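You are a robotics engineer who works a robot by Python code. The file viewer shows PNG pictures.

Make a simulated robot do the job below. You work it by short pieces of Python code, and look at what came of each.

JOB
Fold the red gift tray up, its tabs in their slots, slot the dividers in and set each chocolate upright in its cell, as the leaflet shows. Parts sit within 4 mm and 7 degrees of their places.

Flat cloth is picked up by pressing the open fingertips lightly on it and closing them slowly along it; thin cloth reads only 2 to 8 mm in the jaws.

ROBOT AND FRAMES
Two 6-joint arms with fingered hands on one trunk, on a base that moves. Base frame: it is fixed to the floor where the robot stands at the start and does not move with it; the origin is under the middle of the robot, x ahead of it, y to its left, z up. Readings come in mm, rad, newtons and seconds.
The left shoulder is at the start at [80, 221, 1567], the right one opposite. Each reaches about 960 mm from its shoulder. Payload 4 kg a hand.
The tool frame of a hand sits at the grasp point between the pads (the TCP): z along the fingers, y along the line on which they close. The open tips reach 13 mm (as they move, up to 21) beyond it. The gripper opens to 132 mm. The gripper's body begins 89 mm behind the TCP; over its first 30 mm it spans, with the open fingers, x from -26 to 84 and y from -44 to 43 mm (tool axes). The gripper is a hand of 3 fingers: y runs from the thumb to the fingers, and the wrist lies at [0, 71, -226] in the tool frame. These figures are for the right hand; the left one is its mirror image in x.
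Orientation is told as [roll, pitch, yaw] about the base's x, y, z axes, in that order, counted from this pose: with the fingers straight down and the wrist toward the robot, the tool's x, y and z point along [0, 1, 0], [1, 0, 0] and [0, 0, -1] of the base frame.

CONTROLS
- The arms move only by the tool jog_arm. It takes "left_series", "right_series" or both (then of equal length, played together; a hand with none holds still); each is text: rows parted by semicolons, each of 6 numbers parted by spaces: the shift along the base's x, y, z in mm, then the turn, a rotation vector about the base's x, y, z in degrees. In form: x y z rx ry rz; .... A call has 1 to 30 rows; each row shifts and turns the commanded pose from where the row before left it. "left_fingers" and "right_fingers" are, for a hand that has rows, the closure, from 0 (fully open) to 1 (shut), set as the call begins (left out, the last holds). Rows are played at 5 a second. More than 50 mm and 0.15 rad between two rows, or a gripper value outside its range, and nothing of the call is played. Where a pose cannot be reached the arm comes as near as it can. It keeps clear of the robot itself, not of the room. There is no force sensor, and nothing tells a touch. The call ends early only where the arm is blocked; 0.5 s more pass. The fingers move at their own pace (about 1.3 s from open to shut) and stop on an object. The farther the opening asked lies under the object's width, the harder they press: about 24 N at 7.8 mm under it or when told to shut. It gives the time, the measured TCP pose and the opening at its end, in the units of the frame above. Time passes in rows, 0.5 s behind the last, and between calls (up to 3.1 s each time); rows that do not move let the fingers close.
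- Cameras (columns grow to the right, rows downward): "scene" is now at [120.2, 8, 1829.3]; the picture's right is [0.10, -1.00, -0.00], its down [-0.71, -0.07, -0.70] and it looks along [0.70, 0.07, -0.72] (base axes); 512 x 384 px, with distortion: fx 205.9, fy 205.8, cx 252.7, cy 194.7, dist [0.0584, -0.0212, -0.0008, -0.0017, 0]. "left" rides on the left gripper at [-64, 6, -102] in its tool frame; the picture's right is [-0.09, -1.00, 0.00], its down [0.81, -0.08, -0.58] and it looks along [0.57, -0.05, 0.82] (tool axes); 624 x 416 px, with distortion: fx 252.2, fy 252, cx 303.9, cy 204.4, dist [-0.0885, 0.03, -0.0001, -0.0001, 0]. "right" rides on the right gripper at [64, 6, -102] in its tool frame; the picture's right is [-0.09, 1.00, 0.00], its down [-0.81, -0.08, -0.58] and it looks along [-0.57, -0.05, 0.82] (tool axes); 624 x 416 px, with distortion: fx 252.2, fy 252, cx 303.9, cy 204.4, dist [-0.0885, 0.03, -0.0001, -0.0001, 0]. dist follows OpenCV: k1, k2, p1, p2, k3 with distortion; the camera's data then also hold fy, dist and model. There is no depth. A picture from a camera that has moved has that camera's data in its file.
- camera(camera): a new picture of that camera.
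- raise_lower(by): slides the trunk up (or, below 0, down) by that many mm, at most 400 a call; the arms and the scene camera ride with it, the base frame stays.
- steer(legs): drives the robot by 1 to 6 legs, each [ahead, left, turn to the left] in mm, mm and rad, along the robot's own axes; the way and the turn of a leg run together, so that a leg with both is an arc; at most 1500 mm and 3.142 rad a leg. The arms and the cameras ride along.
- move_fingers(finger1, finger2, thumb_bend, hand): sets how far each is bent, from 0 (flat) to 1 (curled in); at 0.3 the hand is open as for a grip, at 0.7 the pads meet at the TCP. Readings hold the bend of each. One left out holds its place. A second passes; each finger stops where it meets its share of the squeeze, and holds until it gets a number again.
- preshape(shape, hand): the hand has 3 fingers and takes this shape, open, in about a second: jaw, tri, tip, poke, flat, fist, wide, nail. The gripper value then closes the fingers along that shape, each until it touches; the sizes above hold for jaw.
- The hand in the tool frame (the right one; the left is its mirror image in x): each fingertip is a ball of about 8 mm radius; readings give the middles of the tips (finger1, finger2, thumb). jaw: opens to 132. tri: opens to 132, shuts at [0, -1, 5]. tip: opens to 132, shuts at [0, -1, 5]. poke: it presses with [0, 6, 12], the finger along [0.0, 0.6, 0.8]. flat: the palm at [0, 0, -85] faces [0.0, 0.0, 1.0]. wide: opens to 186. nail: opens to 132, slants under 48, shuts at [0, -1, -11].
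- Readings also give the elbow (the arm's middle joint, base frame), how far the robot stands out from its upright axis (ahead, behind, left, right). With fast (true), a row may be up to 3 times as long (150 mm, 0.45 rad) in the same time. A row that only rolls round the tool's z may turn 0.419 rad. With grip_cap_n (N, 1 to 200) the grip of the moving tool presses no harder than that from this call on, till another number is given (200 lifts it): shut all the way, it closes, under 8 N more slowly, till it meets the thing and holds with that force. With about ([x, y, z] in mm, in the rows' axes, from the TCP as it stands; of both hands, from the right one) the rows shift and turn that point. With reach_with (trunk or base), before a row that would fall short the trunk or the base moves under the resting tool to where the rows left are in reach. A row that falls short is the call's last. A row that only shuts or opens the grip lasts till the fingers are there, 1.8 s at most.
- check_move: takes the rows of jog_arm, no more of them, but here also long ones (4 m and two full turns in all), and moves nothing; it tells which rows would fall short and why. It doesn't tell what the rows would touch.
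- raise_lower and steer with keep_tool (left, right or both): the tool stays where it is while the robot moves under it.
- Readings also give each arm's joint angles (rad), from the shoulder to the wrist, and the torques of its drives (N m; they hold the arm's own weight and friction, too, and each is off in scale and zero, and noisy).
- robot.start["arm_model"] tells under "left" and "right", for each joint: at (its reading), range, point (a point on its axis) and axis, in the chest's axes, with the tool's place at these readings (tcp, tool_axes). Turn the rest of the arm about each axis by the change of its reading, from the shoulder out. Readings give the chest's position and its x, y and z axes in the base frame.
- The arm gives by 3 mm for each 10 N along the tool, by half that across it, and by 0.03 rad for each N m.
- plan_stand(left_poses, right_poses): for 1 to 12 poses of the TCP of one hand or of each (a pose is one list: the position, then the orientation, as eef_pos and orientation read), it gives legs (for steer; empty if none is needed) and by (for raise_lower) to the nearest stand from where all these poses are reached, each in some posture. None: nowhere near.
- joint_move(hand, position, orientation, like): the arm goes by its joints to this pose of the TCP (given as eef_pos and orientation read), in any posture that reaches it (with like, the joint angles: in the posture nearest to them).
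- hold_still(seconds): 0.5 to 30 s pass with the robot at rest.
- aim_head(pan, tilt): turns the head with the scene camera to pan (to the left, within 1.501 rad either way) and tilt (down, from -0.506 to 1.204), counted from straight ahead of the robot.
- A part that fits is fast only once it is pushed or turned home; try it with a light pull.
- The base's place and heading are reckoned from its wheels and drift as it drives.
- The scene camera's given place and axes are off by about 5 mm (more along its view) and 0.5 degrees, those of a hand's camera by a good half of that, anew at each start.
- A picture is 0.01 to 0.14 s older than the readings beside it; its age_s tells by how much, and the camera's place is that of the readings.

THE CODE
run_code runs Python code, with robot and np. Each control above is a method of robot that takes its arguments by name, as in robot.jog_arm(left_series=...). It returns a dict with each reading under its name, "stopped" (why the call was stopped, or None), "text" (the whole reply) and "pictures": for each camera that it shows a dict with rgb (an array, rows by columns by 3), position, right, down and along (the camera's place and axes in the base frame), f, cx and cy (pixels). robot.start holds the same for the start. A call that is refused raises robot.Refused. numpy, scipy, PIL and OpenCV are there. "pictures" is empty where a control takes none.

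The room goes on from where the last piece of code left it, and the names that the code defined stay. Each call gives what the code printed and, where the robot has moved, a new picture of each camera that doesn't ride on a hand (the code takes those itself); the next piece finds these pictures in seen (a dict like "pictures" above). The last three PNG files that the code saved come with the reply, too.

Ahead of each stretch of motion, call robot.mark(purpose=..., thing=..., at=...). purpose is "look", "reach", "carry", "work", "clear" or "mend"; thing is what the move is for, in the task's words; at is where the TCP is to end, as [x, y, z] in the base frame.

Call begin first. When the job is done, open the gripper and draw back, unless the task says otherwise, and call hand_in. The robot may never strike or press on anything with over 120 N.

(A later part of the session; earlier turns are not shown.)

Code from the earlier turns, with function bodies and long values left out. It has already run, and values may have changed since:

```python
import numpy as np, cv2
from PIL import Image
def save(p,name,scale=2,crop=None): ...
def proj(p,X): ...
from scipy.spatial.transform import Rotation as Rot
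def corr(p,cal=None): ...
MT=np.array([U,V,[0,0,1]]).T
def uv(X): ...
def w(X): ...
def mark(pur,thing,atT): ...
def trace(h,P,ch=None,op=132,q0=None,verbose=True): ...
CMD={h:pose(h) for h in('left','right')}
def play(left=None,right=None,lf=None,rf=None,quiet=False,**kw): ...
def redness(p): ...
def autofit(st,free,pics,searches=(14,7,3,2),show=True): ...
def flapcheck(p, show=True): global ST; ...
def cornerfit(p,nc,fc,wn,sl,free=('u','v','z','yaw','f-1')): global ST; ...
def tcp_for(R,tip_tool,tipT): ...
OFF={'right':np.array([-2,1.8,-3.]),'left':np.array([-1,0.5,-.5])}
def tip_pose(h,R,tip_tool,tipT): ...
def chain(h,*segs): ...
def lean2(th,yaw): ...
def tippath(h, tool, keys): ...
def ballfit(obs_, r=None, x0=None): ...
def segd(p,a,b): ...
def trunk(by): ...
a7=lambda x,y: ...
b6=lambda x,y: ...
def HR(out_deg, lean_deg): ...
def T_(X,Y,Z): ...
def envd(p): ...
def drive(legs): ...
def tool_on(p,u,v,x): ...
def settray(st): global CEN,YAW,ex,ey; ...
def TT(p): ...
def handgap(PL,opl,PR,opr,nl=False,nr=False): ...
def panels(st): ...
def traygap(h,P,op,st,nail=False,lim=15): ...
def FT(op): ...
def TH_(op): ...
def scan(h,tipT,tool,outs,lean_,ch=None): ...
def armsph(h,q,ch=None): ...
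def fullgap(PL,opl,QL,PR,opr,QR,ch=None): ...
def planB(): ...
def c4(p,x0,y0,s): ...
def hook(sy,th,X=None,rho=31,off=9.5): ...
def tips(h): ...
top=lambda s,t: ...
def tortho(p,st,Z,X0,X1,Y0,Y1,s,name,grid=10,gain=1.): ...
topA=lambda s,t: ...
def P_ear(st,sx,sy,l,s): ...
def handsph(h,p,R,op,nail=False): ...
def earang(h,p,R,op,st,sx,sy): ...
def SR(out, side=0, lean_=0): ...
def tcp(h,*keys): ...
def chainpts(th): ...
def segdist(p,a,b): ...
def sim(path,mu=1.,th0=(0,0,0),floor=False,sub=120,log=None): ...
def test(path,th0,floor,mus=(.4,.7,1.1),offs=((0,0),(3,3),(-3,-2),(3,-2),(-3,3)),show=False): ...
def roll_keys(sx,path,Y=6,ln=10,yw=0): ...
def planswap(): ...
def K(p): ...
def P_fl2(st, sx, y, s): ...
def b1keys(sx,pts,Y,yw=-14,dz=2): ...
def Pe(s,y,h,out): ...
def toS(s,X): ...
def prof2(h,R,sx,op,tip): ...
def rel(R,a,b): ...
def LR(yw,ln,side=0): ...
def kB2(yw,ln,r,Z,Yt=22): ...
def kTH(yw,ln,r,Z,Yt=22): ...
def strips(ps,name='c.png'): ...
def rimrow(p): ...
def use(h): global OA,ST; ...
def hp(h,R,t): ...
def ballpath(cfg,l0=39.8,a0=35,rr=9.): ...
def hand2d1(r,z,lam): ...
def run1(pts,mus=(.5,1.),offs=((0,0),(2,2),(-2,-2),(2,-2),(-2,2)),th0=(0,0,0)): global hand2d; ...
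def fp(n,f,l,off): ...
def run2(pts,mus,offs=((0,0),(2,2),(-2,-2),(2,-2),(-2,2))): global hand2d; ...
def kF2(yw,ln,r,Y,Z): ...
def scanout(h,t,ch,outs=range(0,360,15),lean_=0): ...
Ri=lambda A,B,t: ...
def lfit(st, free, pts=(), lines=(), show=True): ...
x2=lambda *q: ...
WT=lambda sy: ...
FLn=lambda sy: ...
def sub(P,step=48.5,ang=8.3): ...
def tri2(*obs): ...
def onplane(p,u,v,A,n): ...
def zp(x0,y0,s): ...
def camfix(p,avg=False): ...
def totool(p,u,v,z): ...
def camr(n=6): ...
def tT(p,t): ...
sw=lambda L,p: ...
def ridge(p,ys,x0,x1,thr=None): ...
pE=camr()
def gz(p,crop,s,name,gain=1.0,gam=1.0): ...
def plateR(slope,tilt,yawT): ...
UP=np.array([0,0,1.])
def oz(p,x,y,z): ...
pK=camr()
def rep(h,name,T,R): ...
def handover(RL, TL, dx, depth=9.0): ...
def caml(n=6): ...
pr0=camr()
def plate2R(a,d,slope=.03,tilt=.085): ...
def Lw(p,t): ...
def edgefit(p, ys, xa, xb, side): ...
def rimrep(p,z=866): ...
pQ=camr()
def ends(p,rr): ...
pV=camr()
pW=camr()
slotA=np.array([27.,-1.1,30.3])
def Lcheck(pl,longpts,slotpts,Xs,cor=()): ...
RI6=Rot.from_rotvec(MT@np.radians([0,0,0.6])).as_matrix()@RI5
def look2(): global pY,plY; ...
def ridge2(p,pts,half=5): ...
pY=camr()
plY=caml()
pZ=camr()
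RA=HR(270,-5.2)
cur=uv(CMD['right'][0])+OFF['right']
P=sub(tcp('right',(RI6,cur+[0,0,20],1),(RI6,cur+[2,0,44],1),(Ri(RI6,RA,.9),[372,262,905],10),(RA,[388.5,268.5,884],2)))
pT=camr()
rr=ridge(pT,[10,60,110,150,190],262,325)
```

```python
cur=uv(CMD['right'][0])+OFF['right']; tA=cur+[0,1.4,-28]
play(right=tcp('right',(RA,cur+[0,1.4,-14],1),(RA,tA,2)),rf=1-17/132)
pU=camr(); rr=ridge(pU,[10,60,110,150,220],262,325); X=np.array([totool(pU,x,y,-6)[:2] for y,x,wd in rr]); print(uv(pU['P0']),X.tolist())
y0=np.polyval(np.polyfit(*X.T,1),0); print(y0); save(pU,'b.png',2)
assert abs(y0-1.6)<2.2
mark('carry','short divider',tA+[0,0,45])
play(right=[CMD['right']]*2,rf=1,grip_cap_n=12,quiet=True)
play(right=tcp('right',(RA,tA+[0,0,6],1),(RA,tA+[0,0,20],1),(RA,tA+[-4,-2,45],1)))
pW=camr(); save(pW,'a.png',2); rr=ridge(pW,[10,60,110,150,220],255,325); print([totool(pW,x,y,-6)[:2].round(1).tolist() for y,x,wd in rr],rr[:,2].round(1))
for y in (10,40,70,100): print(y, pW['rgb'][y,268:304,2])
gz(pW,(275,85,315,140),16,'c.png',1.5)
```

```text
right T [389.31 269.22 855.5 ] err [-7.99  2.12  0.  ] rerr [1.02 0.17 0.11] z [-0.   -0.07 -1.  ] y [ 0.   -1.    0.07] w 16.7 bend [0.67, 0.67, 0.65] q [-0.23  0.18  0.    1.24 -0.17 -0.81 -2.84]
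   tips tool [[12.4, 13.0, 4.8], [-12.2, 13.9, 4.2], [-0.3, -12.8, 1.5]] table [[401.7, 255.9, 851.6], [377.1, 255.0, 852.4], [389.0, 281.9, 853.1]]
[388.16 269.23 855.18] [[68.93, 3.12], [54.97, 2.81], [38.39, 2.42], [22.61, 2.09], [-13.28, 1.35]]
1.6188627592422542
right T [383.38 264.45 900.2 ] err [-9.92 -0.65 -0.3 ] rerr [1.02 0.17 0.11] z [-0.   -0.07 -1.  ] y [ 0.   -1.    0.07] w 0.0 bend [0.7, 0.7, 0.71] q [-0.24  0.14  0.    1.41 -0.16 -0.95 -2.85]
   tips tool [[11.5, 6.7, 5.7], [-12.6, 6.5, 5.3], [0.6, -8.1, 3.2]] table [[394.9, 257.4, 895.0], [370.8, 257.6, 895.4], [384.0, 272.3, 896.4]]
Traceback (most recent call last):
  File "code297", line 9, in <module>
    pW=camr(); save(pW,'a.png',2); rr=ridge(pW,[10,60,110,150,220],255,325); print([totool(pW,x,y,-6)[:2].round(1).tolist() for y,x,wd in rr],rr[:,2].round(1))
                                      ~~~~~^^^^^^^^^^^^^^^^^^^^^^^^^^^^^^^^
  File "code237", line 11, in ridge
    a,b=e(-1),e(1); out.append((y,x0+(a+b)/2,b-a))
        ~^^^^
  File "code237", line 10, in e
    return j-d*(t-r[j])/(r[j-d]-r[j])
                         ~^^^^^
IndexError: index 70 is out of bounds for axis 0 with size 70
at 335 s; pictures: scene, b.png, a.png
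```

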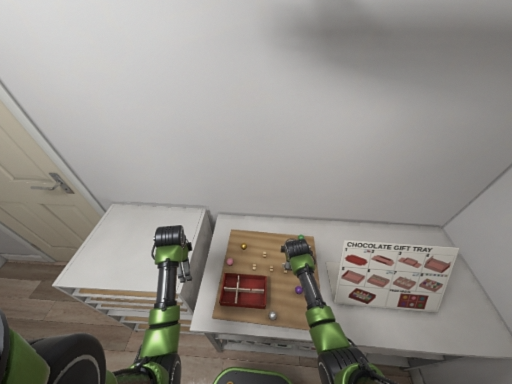

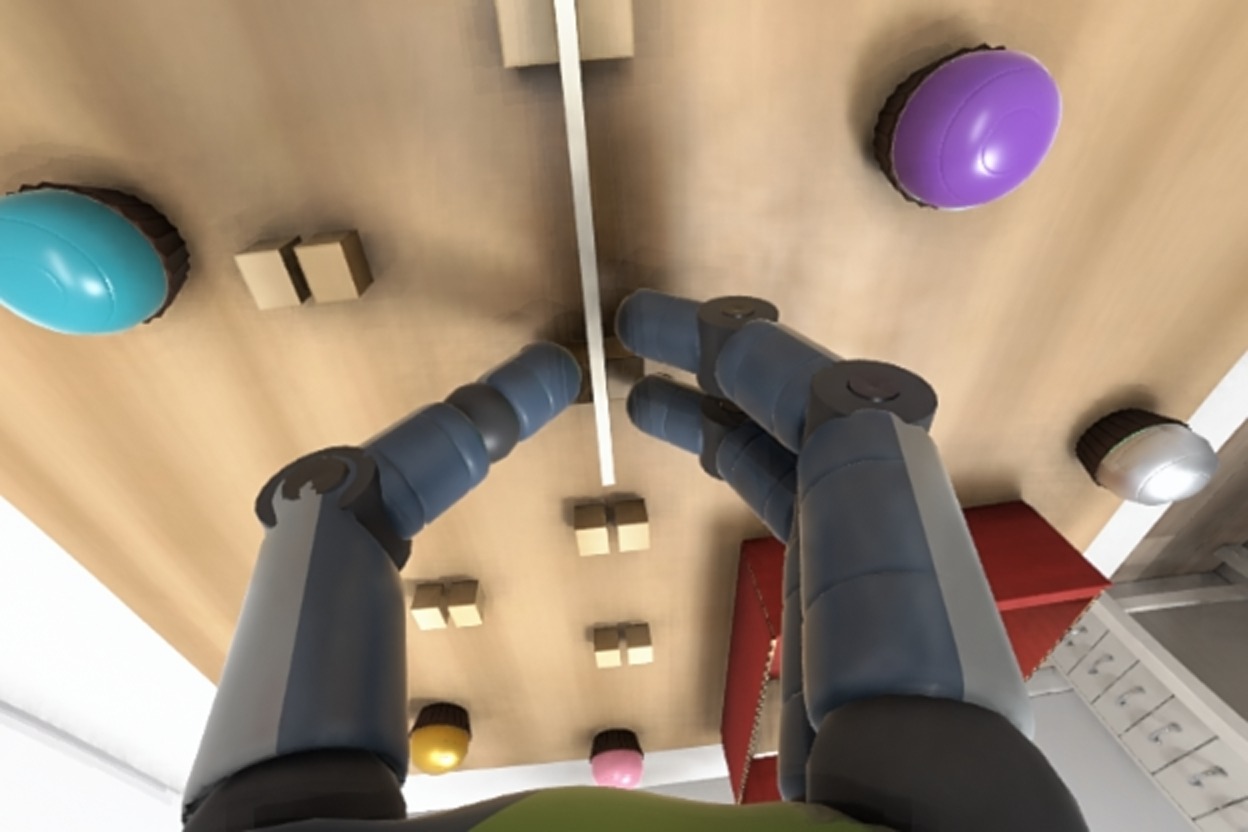

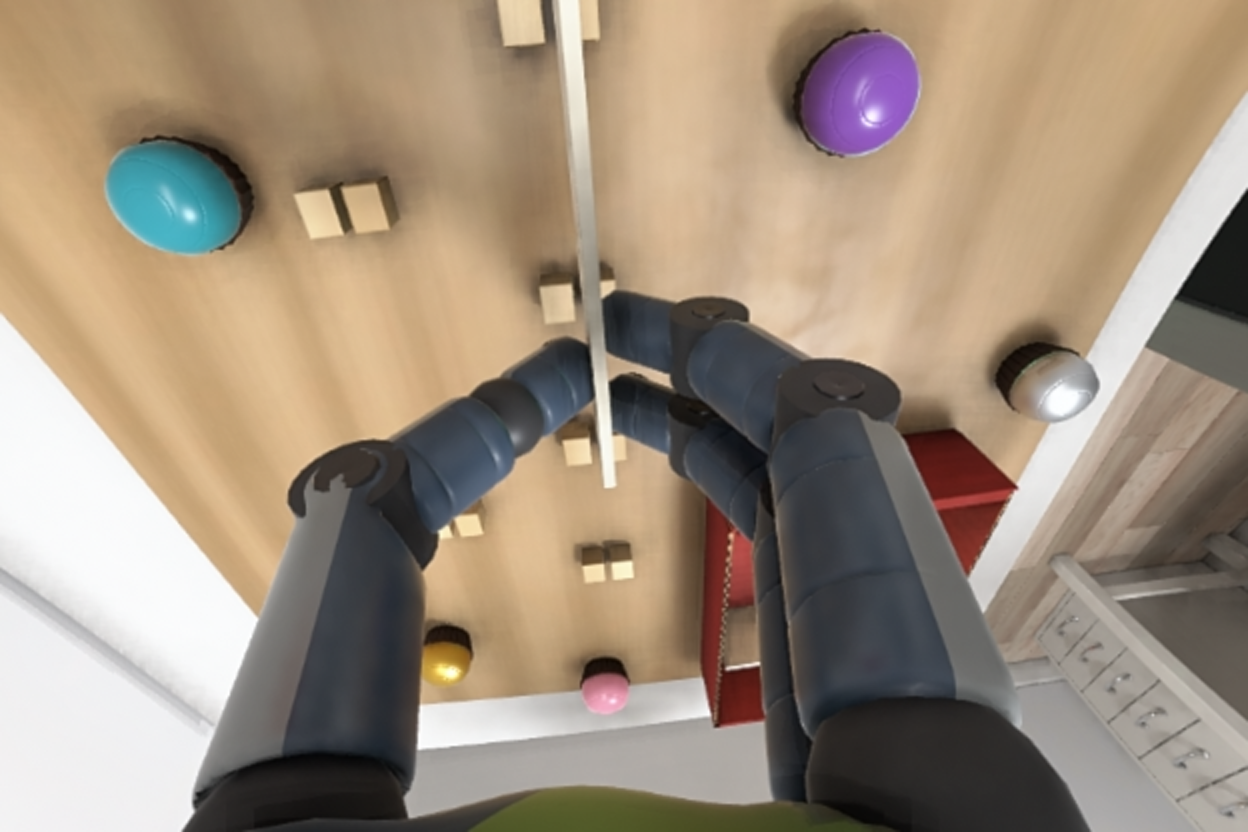

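```python
for y in (10,40,70,100,140,225): print(y, pW['rgb'][y,272:310,2])
gz(pW,(275,85,315,140),16,'c.png',1.5); gz(pW,(290,220,320,250),16,'b.png',1.5)
```

```text
10 [ 55  66  70  67  78 148 158 165 205 232 233 234 234 234 233 232 231 215 174 158 160 159 162 165 167 169 164 119  97 101 104 106 109 114 117 120 122 122]
40 [110 110 112 113 112 111 111 115 139 146 159 198 218 218 218 218 218 218 220 216 151 108 108 112 113 114 116 118 119 121 123 125 127 128 130 131 133 135]
70 [ 99 100 101 101 103 105 108 109 108 108 114 130 142 154 189 198 197 196 195 193 193 190 161 125 117 116 118 119 119 120 121 123 125 127 128 128 128 129]
100 [ 89  88  88  90  92  92  92  93  94  97  98 100  98 106 131 145 145 157 161 161 161 160 160 159 150 122 117 118 118 118 120 121 124 128 131 133 135 136]
140 [ 45  46  48  49  48  48  46  47  46  45  47  46  48  56  47  36  30  51 132 137 130 128 130 129 127 126 122 110 103 106 112 116 125 132 138 124 105 102]
225 [132 131 130 126 122 120 116 113 109 108 138 160 161 163 165 168 172 175 178 180 182 186 187 133 102 104 105 110 179 238 240 239 238 233 211 183 176 172]
at 335 s; pictures: c.png, b.png
```

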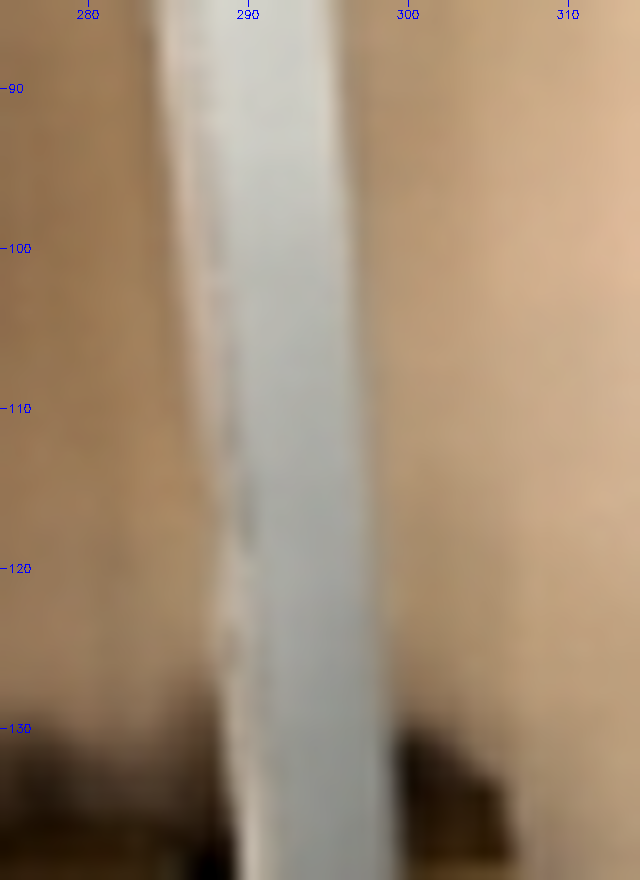

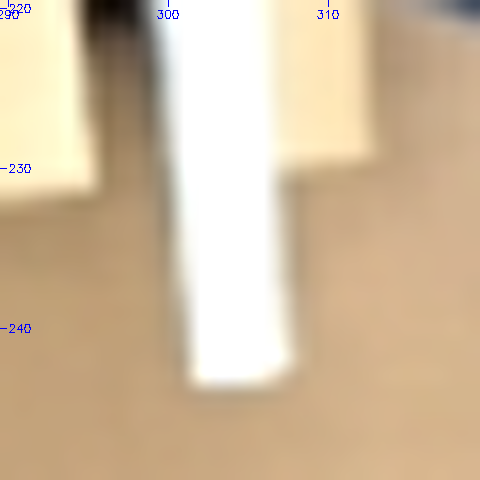

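```python
Tp=np.array([totool(pW,x,y,-5.5) for x,y in ((284.65,10),(287.35,40),(289.75,70),(292.35,100),(304.4,243.6))]); Bp=np.array([totool(pW,x,y,30) for x,y in ((276.5,10),(279.5,40),(282.4,70),(285.4,100))])
ct=np.polyfit(Tp[:,0],Tp[:,1],1); cb=np.polyfit(Bp[:,0],Bp[:,1]+1.5,1); tiltB=(np.polyval(ct,45)-np.polyval(cb,45))/35.5; print(ct,cb,tiltB,Tp[-1],totool(pW,288,118.5,30))
slotA=np.array([28.5,np.polyval(ct,28.5)-35.5*tiltB,30.]); print(slotA)
RI7=Rot.from_rotvec(MT@np.radians([-0.1,1.1,-0.35])).as_matrix()@plateR(ct[0],tiltB,1.1)
OFF['right']=np.array([-8.5,1.8,-0.3])
tc=T_(28.7,1.0,48.5)-MT.T@RI7@slotA; print(tc)
cur=uv(CMD['right'][0])+OFF['right']
P=sub(tcp('right',(Ri(RA,RI7,.1),cur+[-10,-4,12],1),(Ri(RA,RI7,.93),tc+[12,6,9],10),(RI7,tc,2)))
Q=trace('right',P,op=2)
mark('carry','short divider',tc)
play(right=P)
pX=camr(); save(pX,'a.png',2); print(uv(pX['P0']), tT(pX,slotA))
plX=caml(); gz(plX,(215,215,325,305),9,'b.png',1.2); gz(pX,(255,90,325,140),14,'c.png')
```

```text
[0.03 1.92] [ 0.02 -1.98] 0.11188290476958414 [-29.47   1.14  -5.5 ] [25.13 -2.46 30.  ]
[28.5  -1.29 30.  ]
[221.2  185.71 902.82]
right ikerr 0.0 maxdq 0.19 q6 -1.82 -0.96 q7 -2.88 -1.01 {'leaflet': (108, 'cam', 0), 'table': (62, 'finger', 0), 'cab': (275, 'finger', 14), 'wall': (266, 'finger', 0), 'div': (26, 'finger', 0)}
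right T [220.24 185.02 904.  ] err [-9.46  1.11  0.88] rerr [ 0.04 -1.01  0.27] z [-0.11 -0.01 -0.99] y [-0.99 -0.04  0.11] w 0.0 bend [0.7, 0.71, 0.71] q [-0.68  0.34  0.    1.16 -0.48 -1.83 -0.99]
   tips tool [[11.5, 6.7, 5.7], [-12.6, 6.5, 5.3], [0.6, -8.1, 3.2]] table [[213.5, 173.2, 899.1], [212.6, 197.3, 899.5], [227.9, 184.8, 899.9]]
[220.09 184.86 903.39] [28.23  0.18 49.02]
at 339 s; pictures: scene, a.png, b.png, c.png
```

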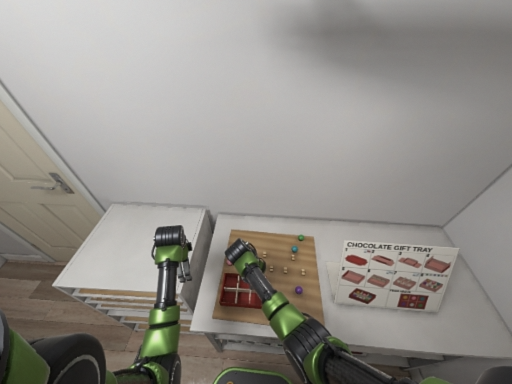

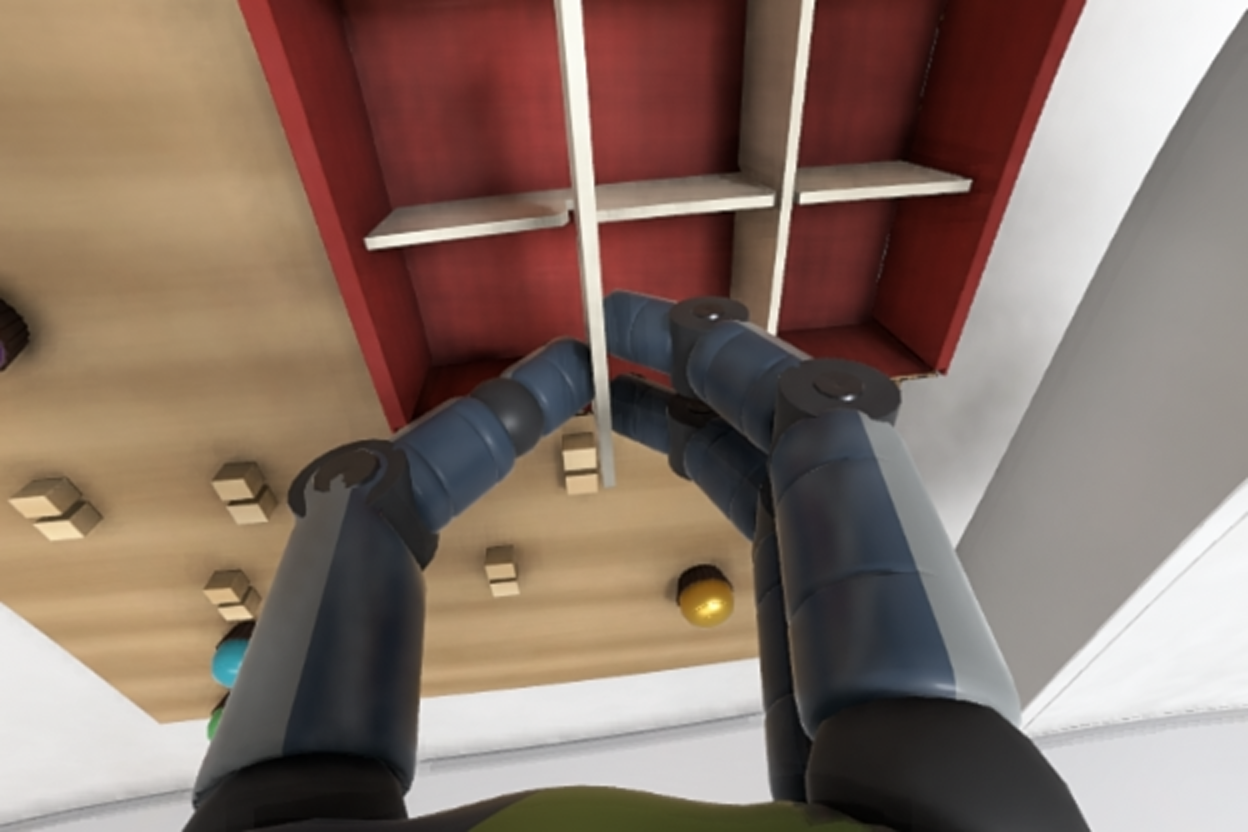

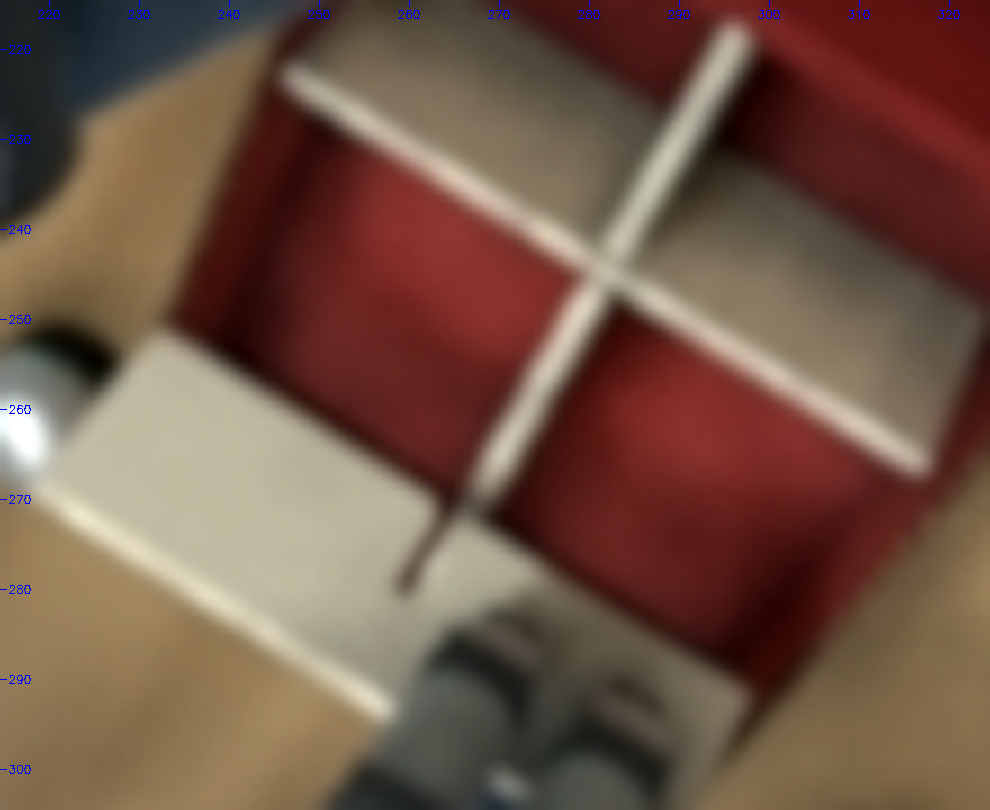

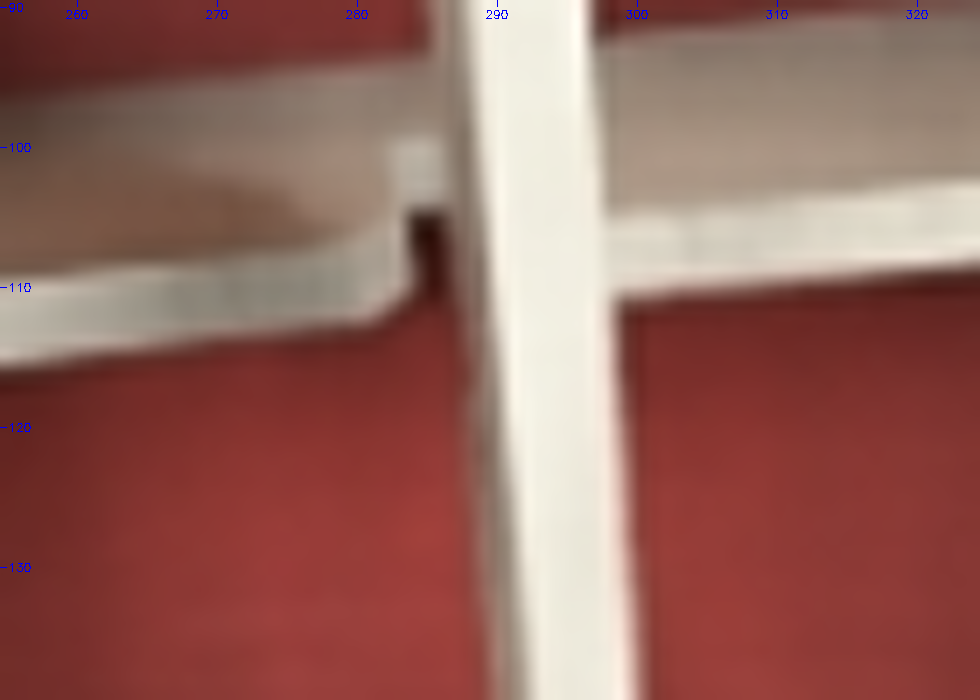

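```python
Lcheck(plX,ridge2(plX,[(294,224),(290,231),(287,236),(276,255),(272,262)]),[(259.8,279.2),(262,275.3),(264.6,271)],28.5,[(233,251),(298,290.8)])
for z in (861.5,862.5):
    X=np.array([TT(oz(pX,x,y,z))[:2] for x,y in ((182.6,121.5),(280.2,109.6),(485.3,92.4))]); print(z,X.round(1).tolist(),'len',(X[0,0]-X[-1,0]).round(1))
print([tT(pX,[x,np.polyval(ct,x)-tiltB*(z+5.5),z]).round(1).tolist() for x,z in ((-29,-5.5),(28.5,-5.5),(28.5,30),(85,30))])
print('A',[TT(oz(pX,x/2,y/2,862))[:2].round(1).tolist() for x,y in ((806,5),(788,185),(772,325))])
print('left rim',[TT(oz(pX,x/2,y/2,867.5))[:2].round(1).tolist() for x,y in ((938,368),(1060,10))],'right rim',[TT(oz(pX,x/2,y/2,867.5))[:2].round(1).tolist() for x,y in ((406,420),(268,10))])
for y in (10,40,70): print(y, pX['rgb'][y,272:304,2])
```

```text
cam [-292.    4.  273.] long [[-74.4, -3.5, 40.1], [-60.0, -3.5, 40.1], [-49.4, -3.2, 40.1], [-4.7, -2.1, 40.1], [13.8, -1.7, 40.1]]
[28.5 -3.1 66.3] dY -1.70
[28.5 -3.5 58.7] dY -2.13
[28.5 -3.8 50. ] dY -2.39
[ 28.5 -59.8  50.5] dY -58.40
[28.5 54.1 48.1] dY 55.55
861.5 [[86.5, 3.0], [32.7, 1.7], [-90.0, -0.9]] len 176.5
862.5 [[86.1, 2.8], [32.7, 1.4], [-89.2, -1.1]] len 175.3
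[[27.5, 57.7, 84.5], [28.3, 0.2, 84.7], [28.2, 0.2, 49.0], [29.0, -56.3, 49.2]]
A [[-30.4, -44.8], [-31.5, -3.5], [-32.4, 40.0]]
left rim [[-95.5, 59.9], [-93.2, -41.7]] right rim [[88.8, 58.5], [89.8, -48.7]]
10 [ 51  52  52  52  49  61 119 134 138 198 239 240 240 240 240 240 240 241 232 125  58  53  52  51  50  50  50  51  51  51  50  51]
40 [ 57  57  58  59  61  63  64  63  72 113 116 144 213 239 239 239 238 238 238 238 236 162  73  55  58  58  58  58  58  58  59  59]
70 [ 59  59  59  59  59  60  60  62  62  64  67  92 122 128 158 222 230 229 230 230 232 233 230 146  70  56  56  56  56  57  57  57]
at 339 s; pictures: none, as the robot has not moved
```

```python
cur=uv(CMD['right'][0])+OFF['right']
mark('work','short divider',cur+[0.7,1.8,-48])
play(right=tcp('right',(RI7,cur+[0.7,1.6,-3],1),(RI7,cur+[0.7,1.6,-10],1)))
pY=camr(); plY=caml(); print(uv(pY['P0']), tT(pY,slotA)); gz(pY,(255,90,325,140),14,'a.png'); gz(plY,(235,240,305,300),14,'b.png',1.2)
```

```text
right T [222.09 187.87 893.5 ] err [-8.31  2.37  0.38] rerr [-0.07 -1.07  0.22] z [-0.11 -0.01 -0.99] y [-0.99 -0.04  0.11] w 0.0 bend [0.7, 0.71, 0.71] q [-0.67  0.36  0.    1.1  -0.48 -1.8  -0.98]
   tips tool [[11.5, 6.7, 5.7], [-12.6, 6.5, 5.3], [0.6, -8.1, 3.2]] table [[215.3, 176.1, 888.6], [214.5, 200.1, 888.9], [229.8, 187.6, 889.4]]
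[221.99 188.02 892.86] [30.13  3.25 38.57]
at 340 s; pictures: scene, a.png, b.png
```

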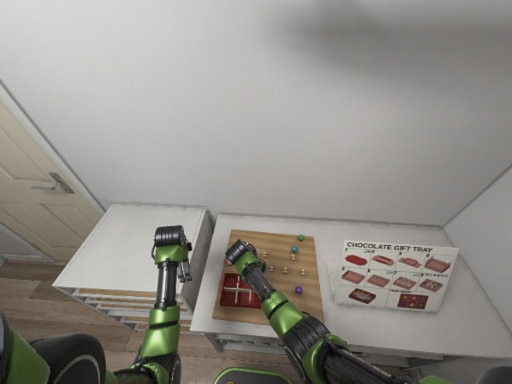

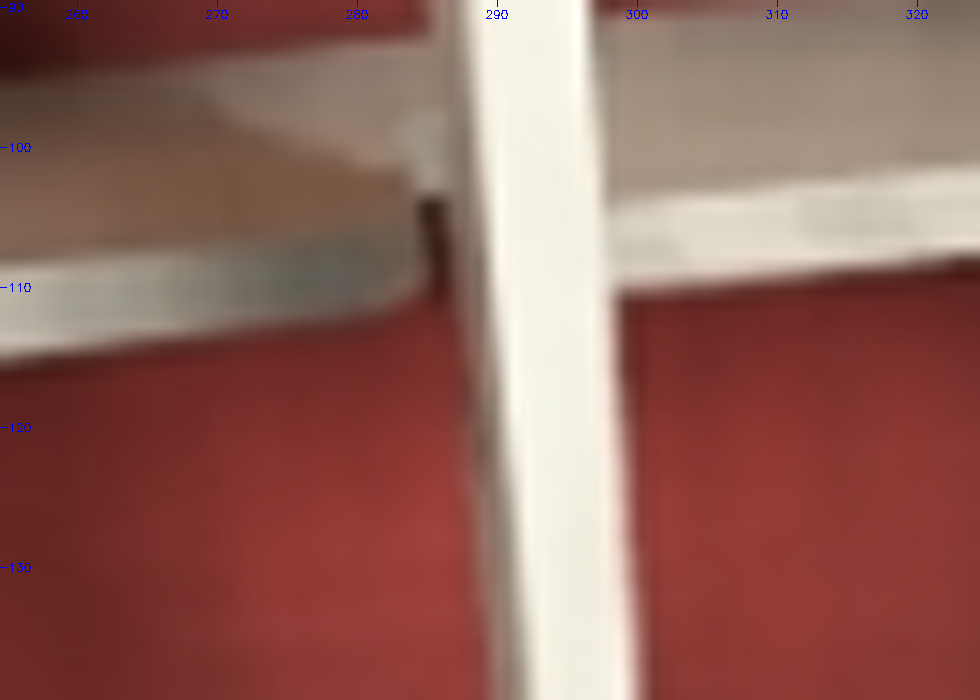

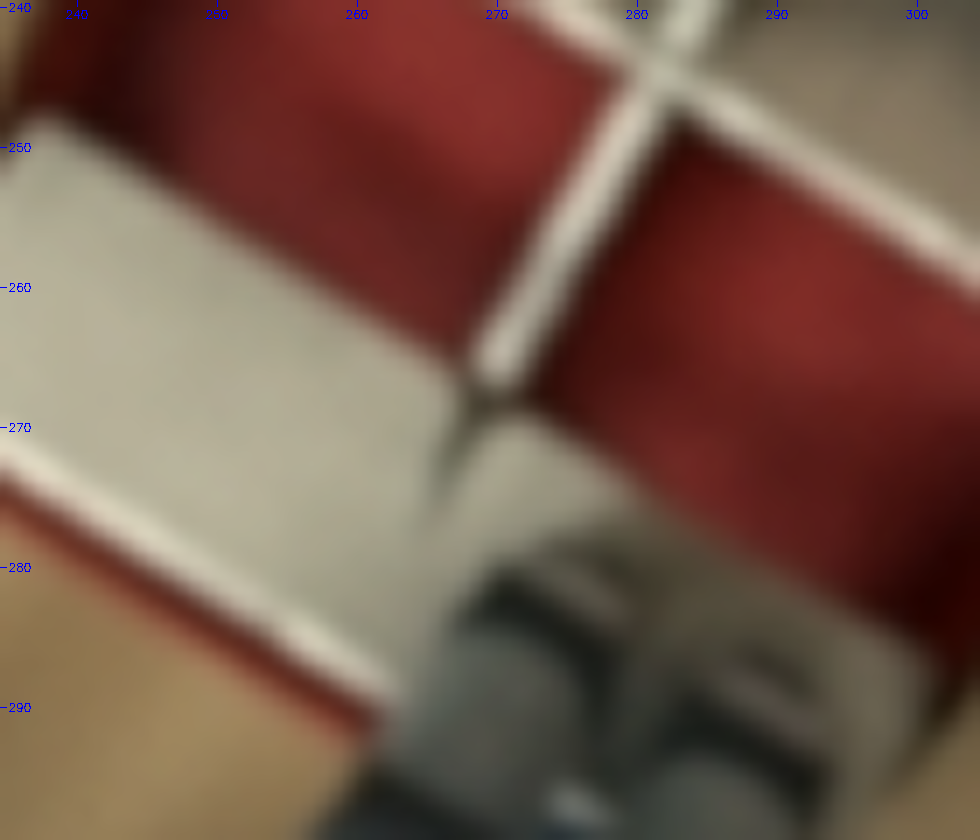

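```python
cur=uv(CMD['right'][0])+OFF['right']
play(right=tcp('right',(RI7,cur+[1.0,-0.6,-3],1),(RI7,cur+[1.0,-0.8,-17],2)))
pY=camr(); plY=caml(); print(uv(pY['P0']), tT(pY,slotA)); gz(pY,(255,90,325,140),14,'a.png'); gz(plY,(235,230,305,290),14,'b.png',1.2)
```

```text
right T [221.88 185.36 878.  ] err [-9.52  0.65  1.88] rerr [ 0.04 -1.07  0.21] z [-0.11 -0.01 -0.99] y [-0.99 -0.04  0.11] w 0.0 bend [0.7, 0.71, 0.71] q [-0.67  0.36  0.    1.05 -0.47 -1.76 -0.96]
   tips tool [[11.5, 6.7, 5.7], [-12.6, 6.5, 5.3], [0.6, -8.1, 3.2]] table [[215.1, 173.6, 873.1], [214.3, 197.6, 873.4], [229.6, 185.1, 873.9]]
[221.95 185.65 877.22] [30.1   0.91 22.9 ]
at 341 s; pictures: scene, a.png, b.png
```

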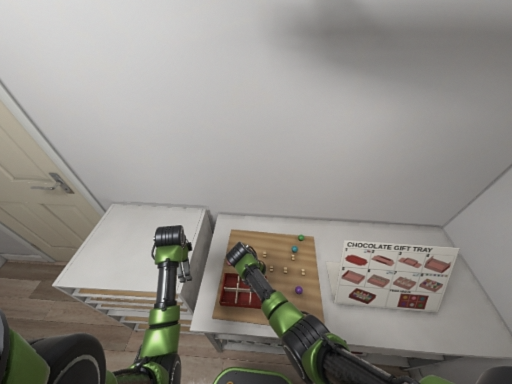

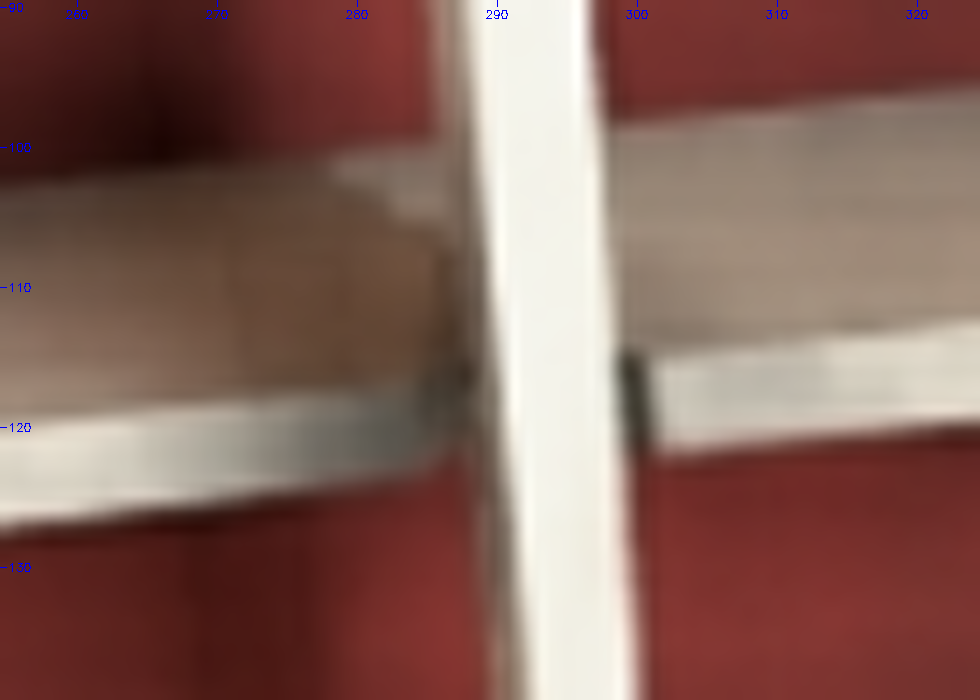

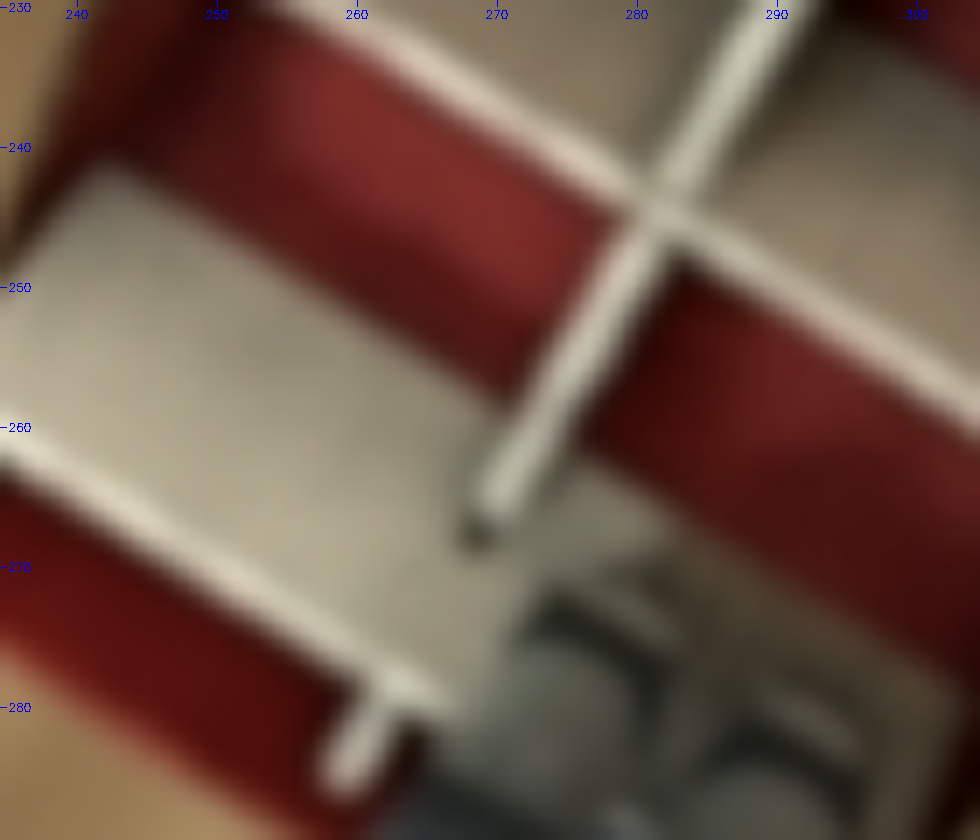

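```python
cur=uv(CMD['right'][0])+OFF['right']
play(right=tcp('right',(RI7,cur+[0,0.5,-3],1),(RI7,cur+[-0.4,0.5,-10],2),(RI7,cur+[-0.6,0.5,-22.5],2)))
pY=camr(); plY=caml(); print(uv(pY['P0']), tT(pY,slotA)); save(pY,'a.png',2); gz(plY,(220,200,340,300),9,'b.png',1.2)
```

```text
right T [221.51 186.64 855.6 ] err [-9.28  1.43  1.98] rerr [ 0.04 -1.07  0.21] z [-0.11 -0.01 -0.99] y [-0.99 -0.04  0.11] w 0.0 bend [0.7, 0.71, 0.71] q [-0.67  0.39  0.    0.94 -0.47 -1.68 -0.92]
   tips tool [[11.5, 6.7, 5.7], [-11.5, 6.0, 4.1], [-0.3, -7.8, 4.0]] table [[214.7, 174.8, 850.7], [214.6, 197.9, 852.2], [228.8, 187.3, 850.8]]
[221.05 187.86 855.83] [29.21  3.17  1.46]
at 342 s; pictures: scene, a.png, b.png
```

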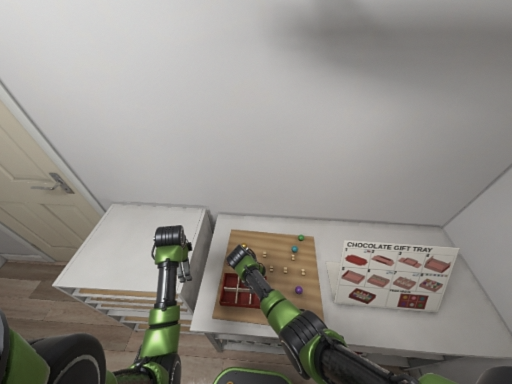

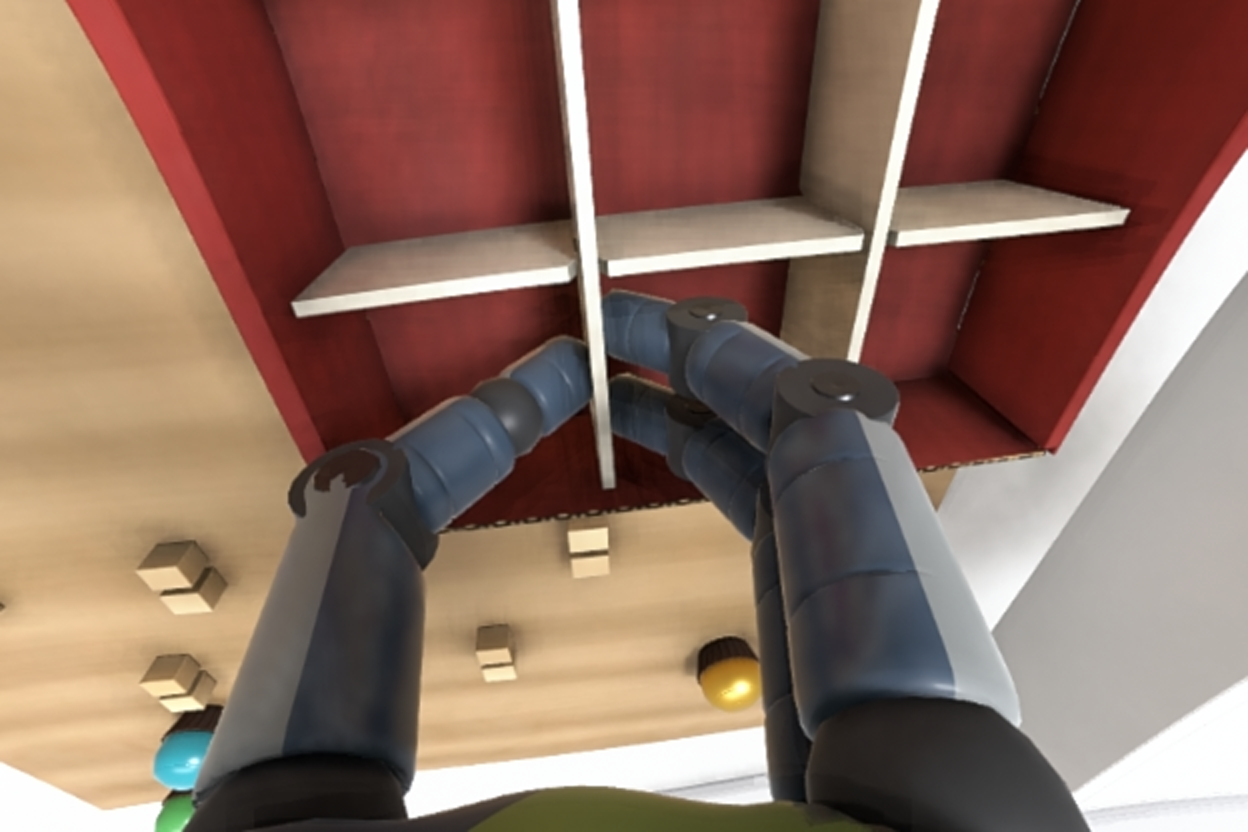

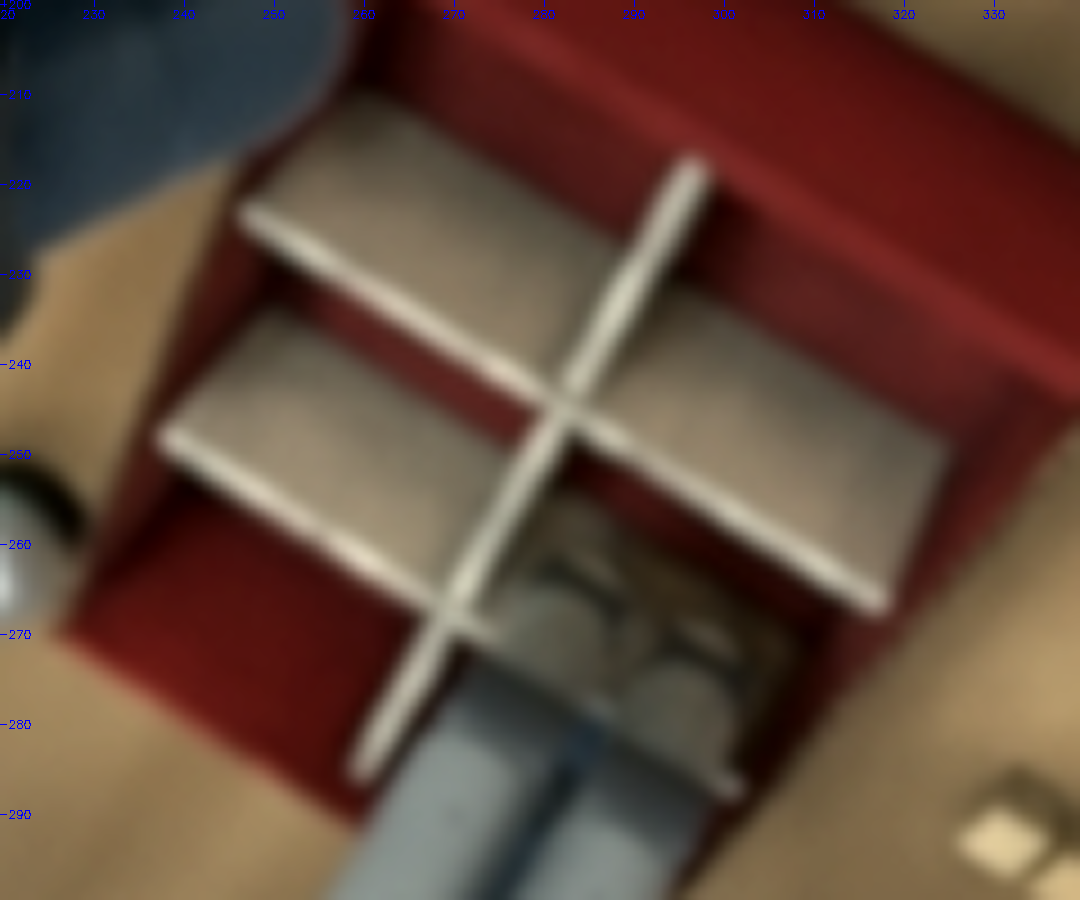

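```python
mark('clear','short divider',uv(pY['P0']))
play(right=[CMD['right']]*3,rf=1-24/132,quiet=True)
pZ=camr(); save(pZ,'a.png',2)
gz(pK,(285,312,340,368),16,'b.png',1,.8); gz(pU,(530,195,615,260),13,'c.png',1,.7)
```

```text
at 343 s; pictures: scene, a.png, b.png, c.png
```

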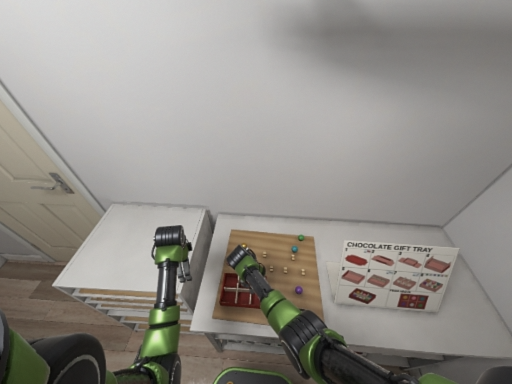

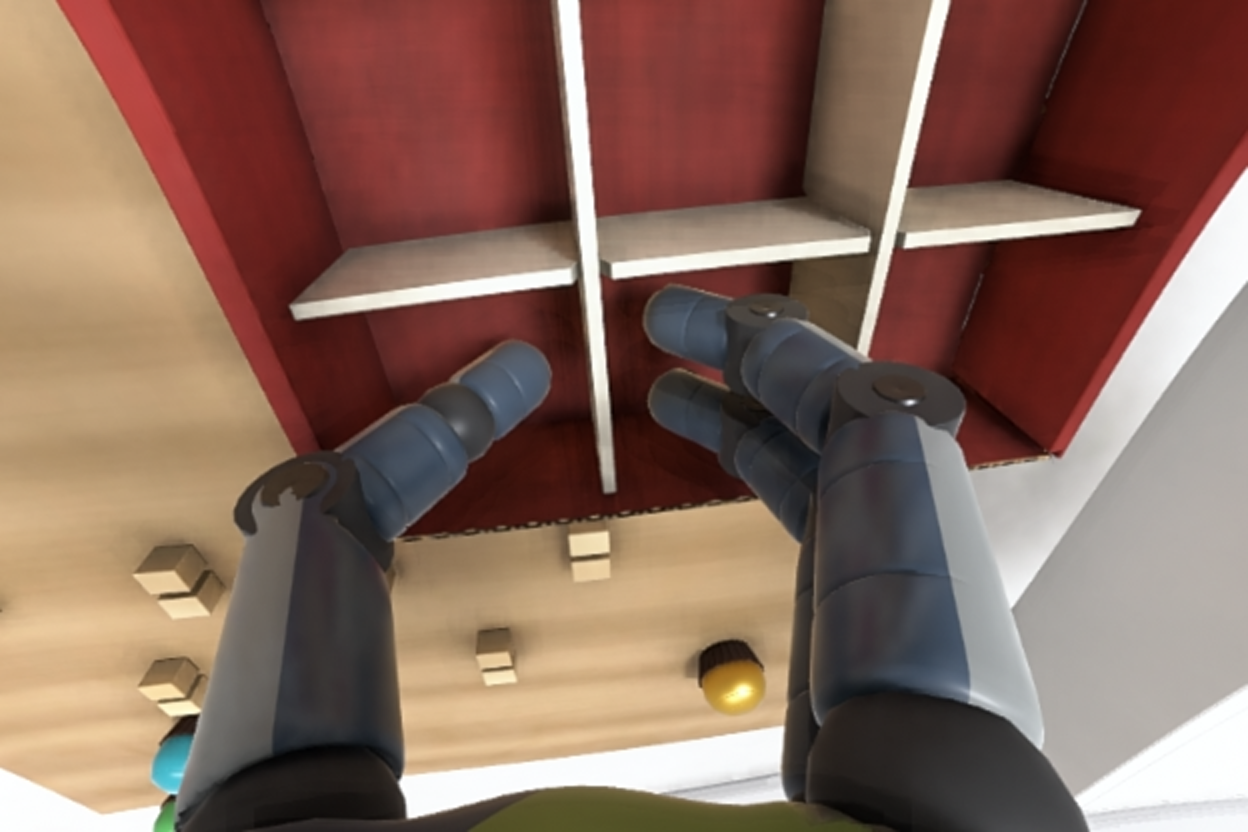

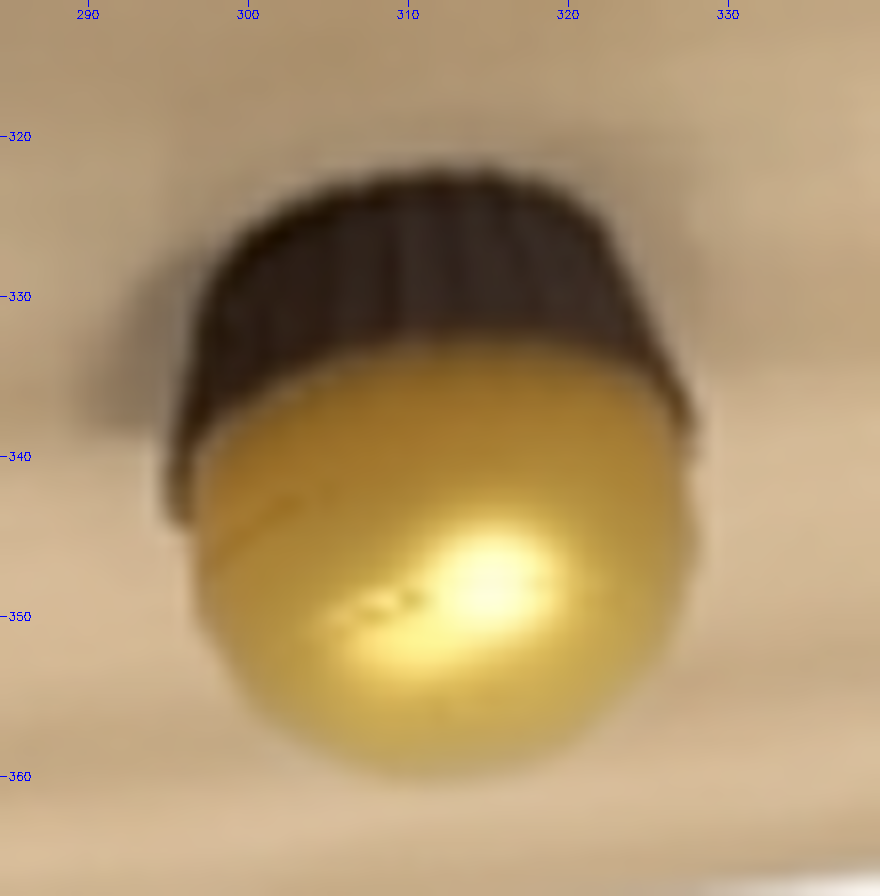

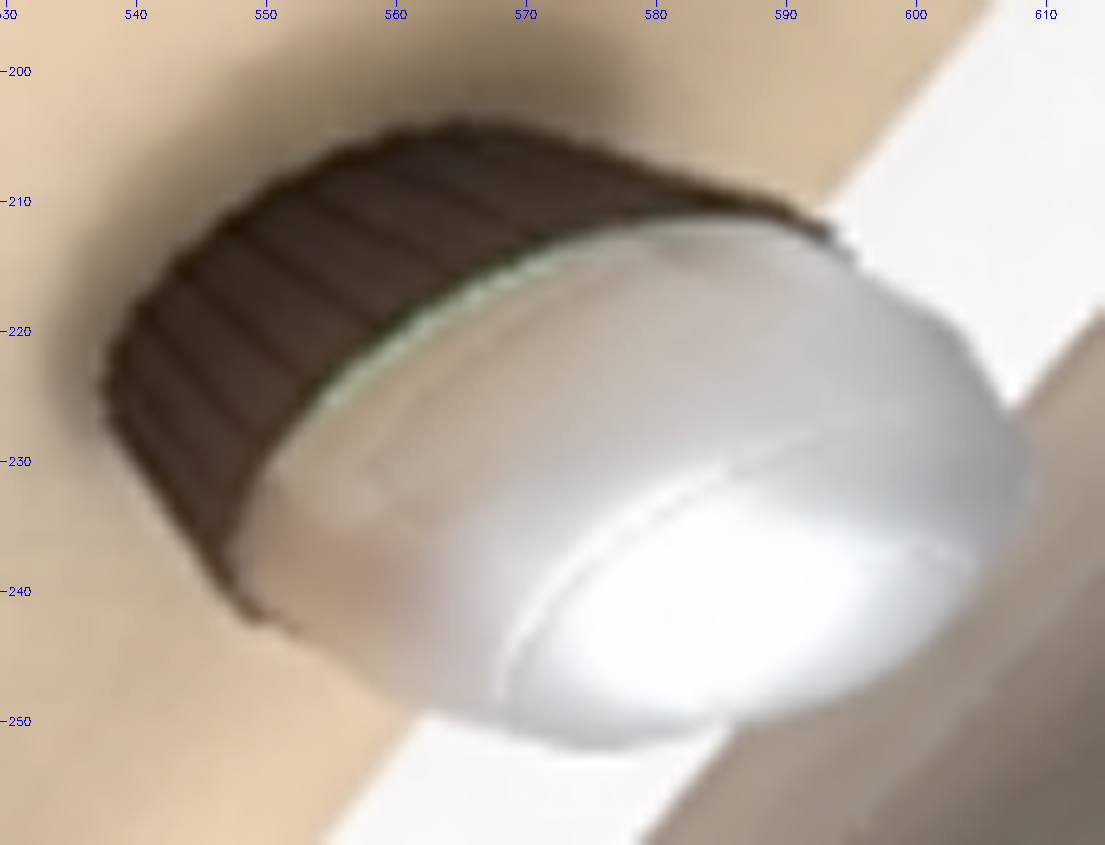

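```python
def virt(p,T,s=14,half=26,name=None,prof=None):
    pc=corr(p); o=uv(pc['position']); T=np.array(T,float); d=T-o; D=np.linalg.norm(d); d/=D; r=np.cross(d,UP); r/=np.linalg.norm(r); u_=np.cross(r,d)
    a,b=np.meshgrid(np.arange(-half,half,1/s),np.arange(half,-half,-1/s)); X=T+a[...,None]*r+b[...,None]*u_
    q=proj(pc,w(X.reshape(-1,3))).reshape(a.shape+(2,)).astype('f4'); im=cv2.remap(p['rgb'],q[...,0],q[...,1],cv2.INTER_CUBIC)
    im=(255*(im/255.)**.75).astype(np.uint8)
    if prof is not None:
        for z,rad in prof:
            t=np.linspace(0,2*np.pi,60); Y=np.stack([T[0]+rad*np.cos(t),T[1]+rad*np.sin(t),np.full(60,z)],1)-o; Y=Y*(D/(Y@d))[:,None]
            cv2.polylines(im,[(np.stack([(Y@r+half)*s,(half-Y@u_)*s],1)*16).astype(np.int32)],True,(0,255,0),1,cv2.LINE_AA,4)
    for g in range(-20,21,5):
        cv2.line(im,(int((g+half)*s),0),(int((g+half)*s),8),(0,0,255),1); cv2.line(im,(0,int((half-g)*s)),(8,int((half-g)*s)),(0,0,255),1)
    cv2.putText(im,'el %.0f D %.0f'%(np.degrees(np.arcsin(-d[2])),D),(15,im.shape[0]-8),0,.5,(0,0,255),1)
    return im
CH={'gold':[162,372],'pink':[103,283],'teal':[424,375],'green':[462,447],'purple':[430,176],'silver':[317,66]}
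ims=[virt(p,CH[c]+[841],s=8) for p,c in ((pU,'silver'),(pU,'gold'),(pK,'gold'),(pQ,'pink'),(pE,'pink'),(pW,'teal'),(pW,'purple'),(pV,'purple'),(pr0,'silver'))]
Image.fromarray(np.vstack([np.hstack(ims[i:i+3]) for i in (0,3,6)])).save('a.png')
```

```text
at 343 s; pictures: a.png
```

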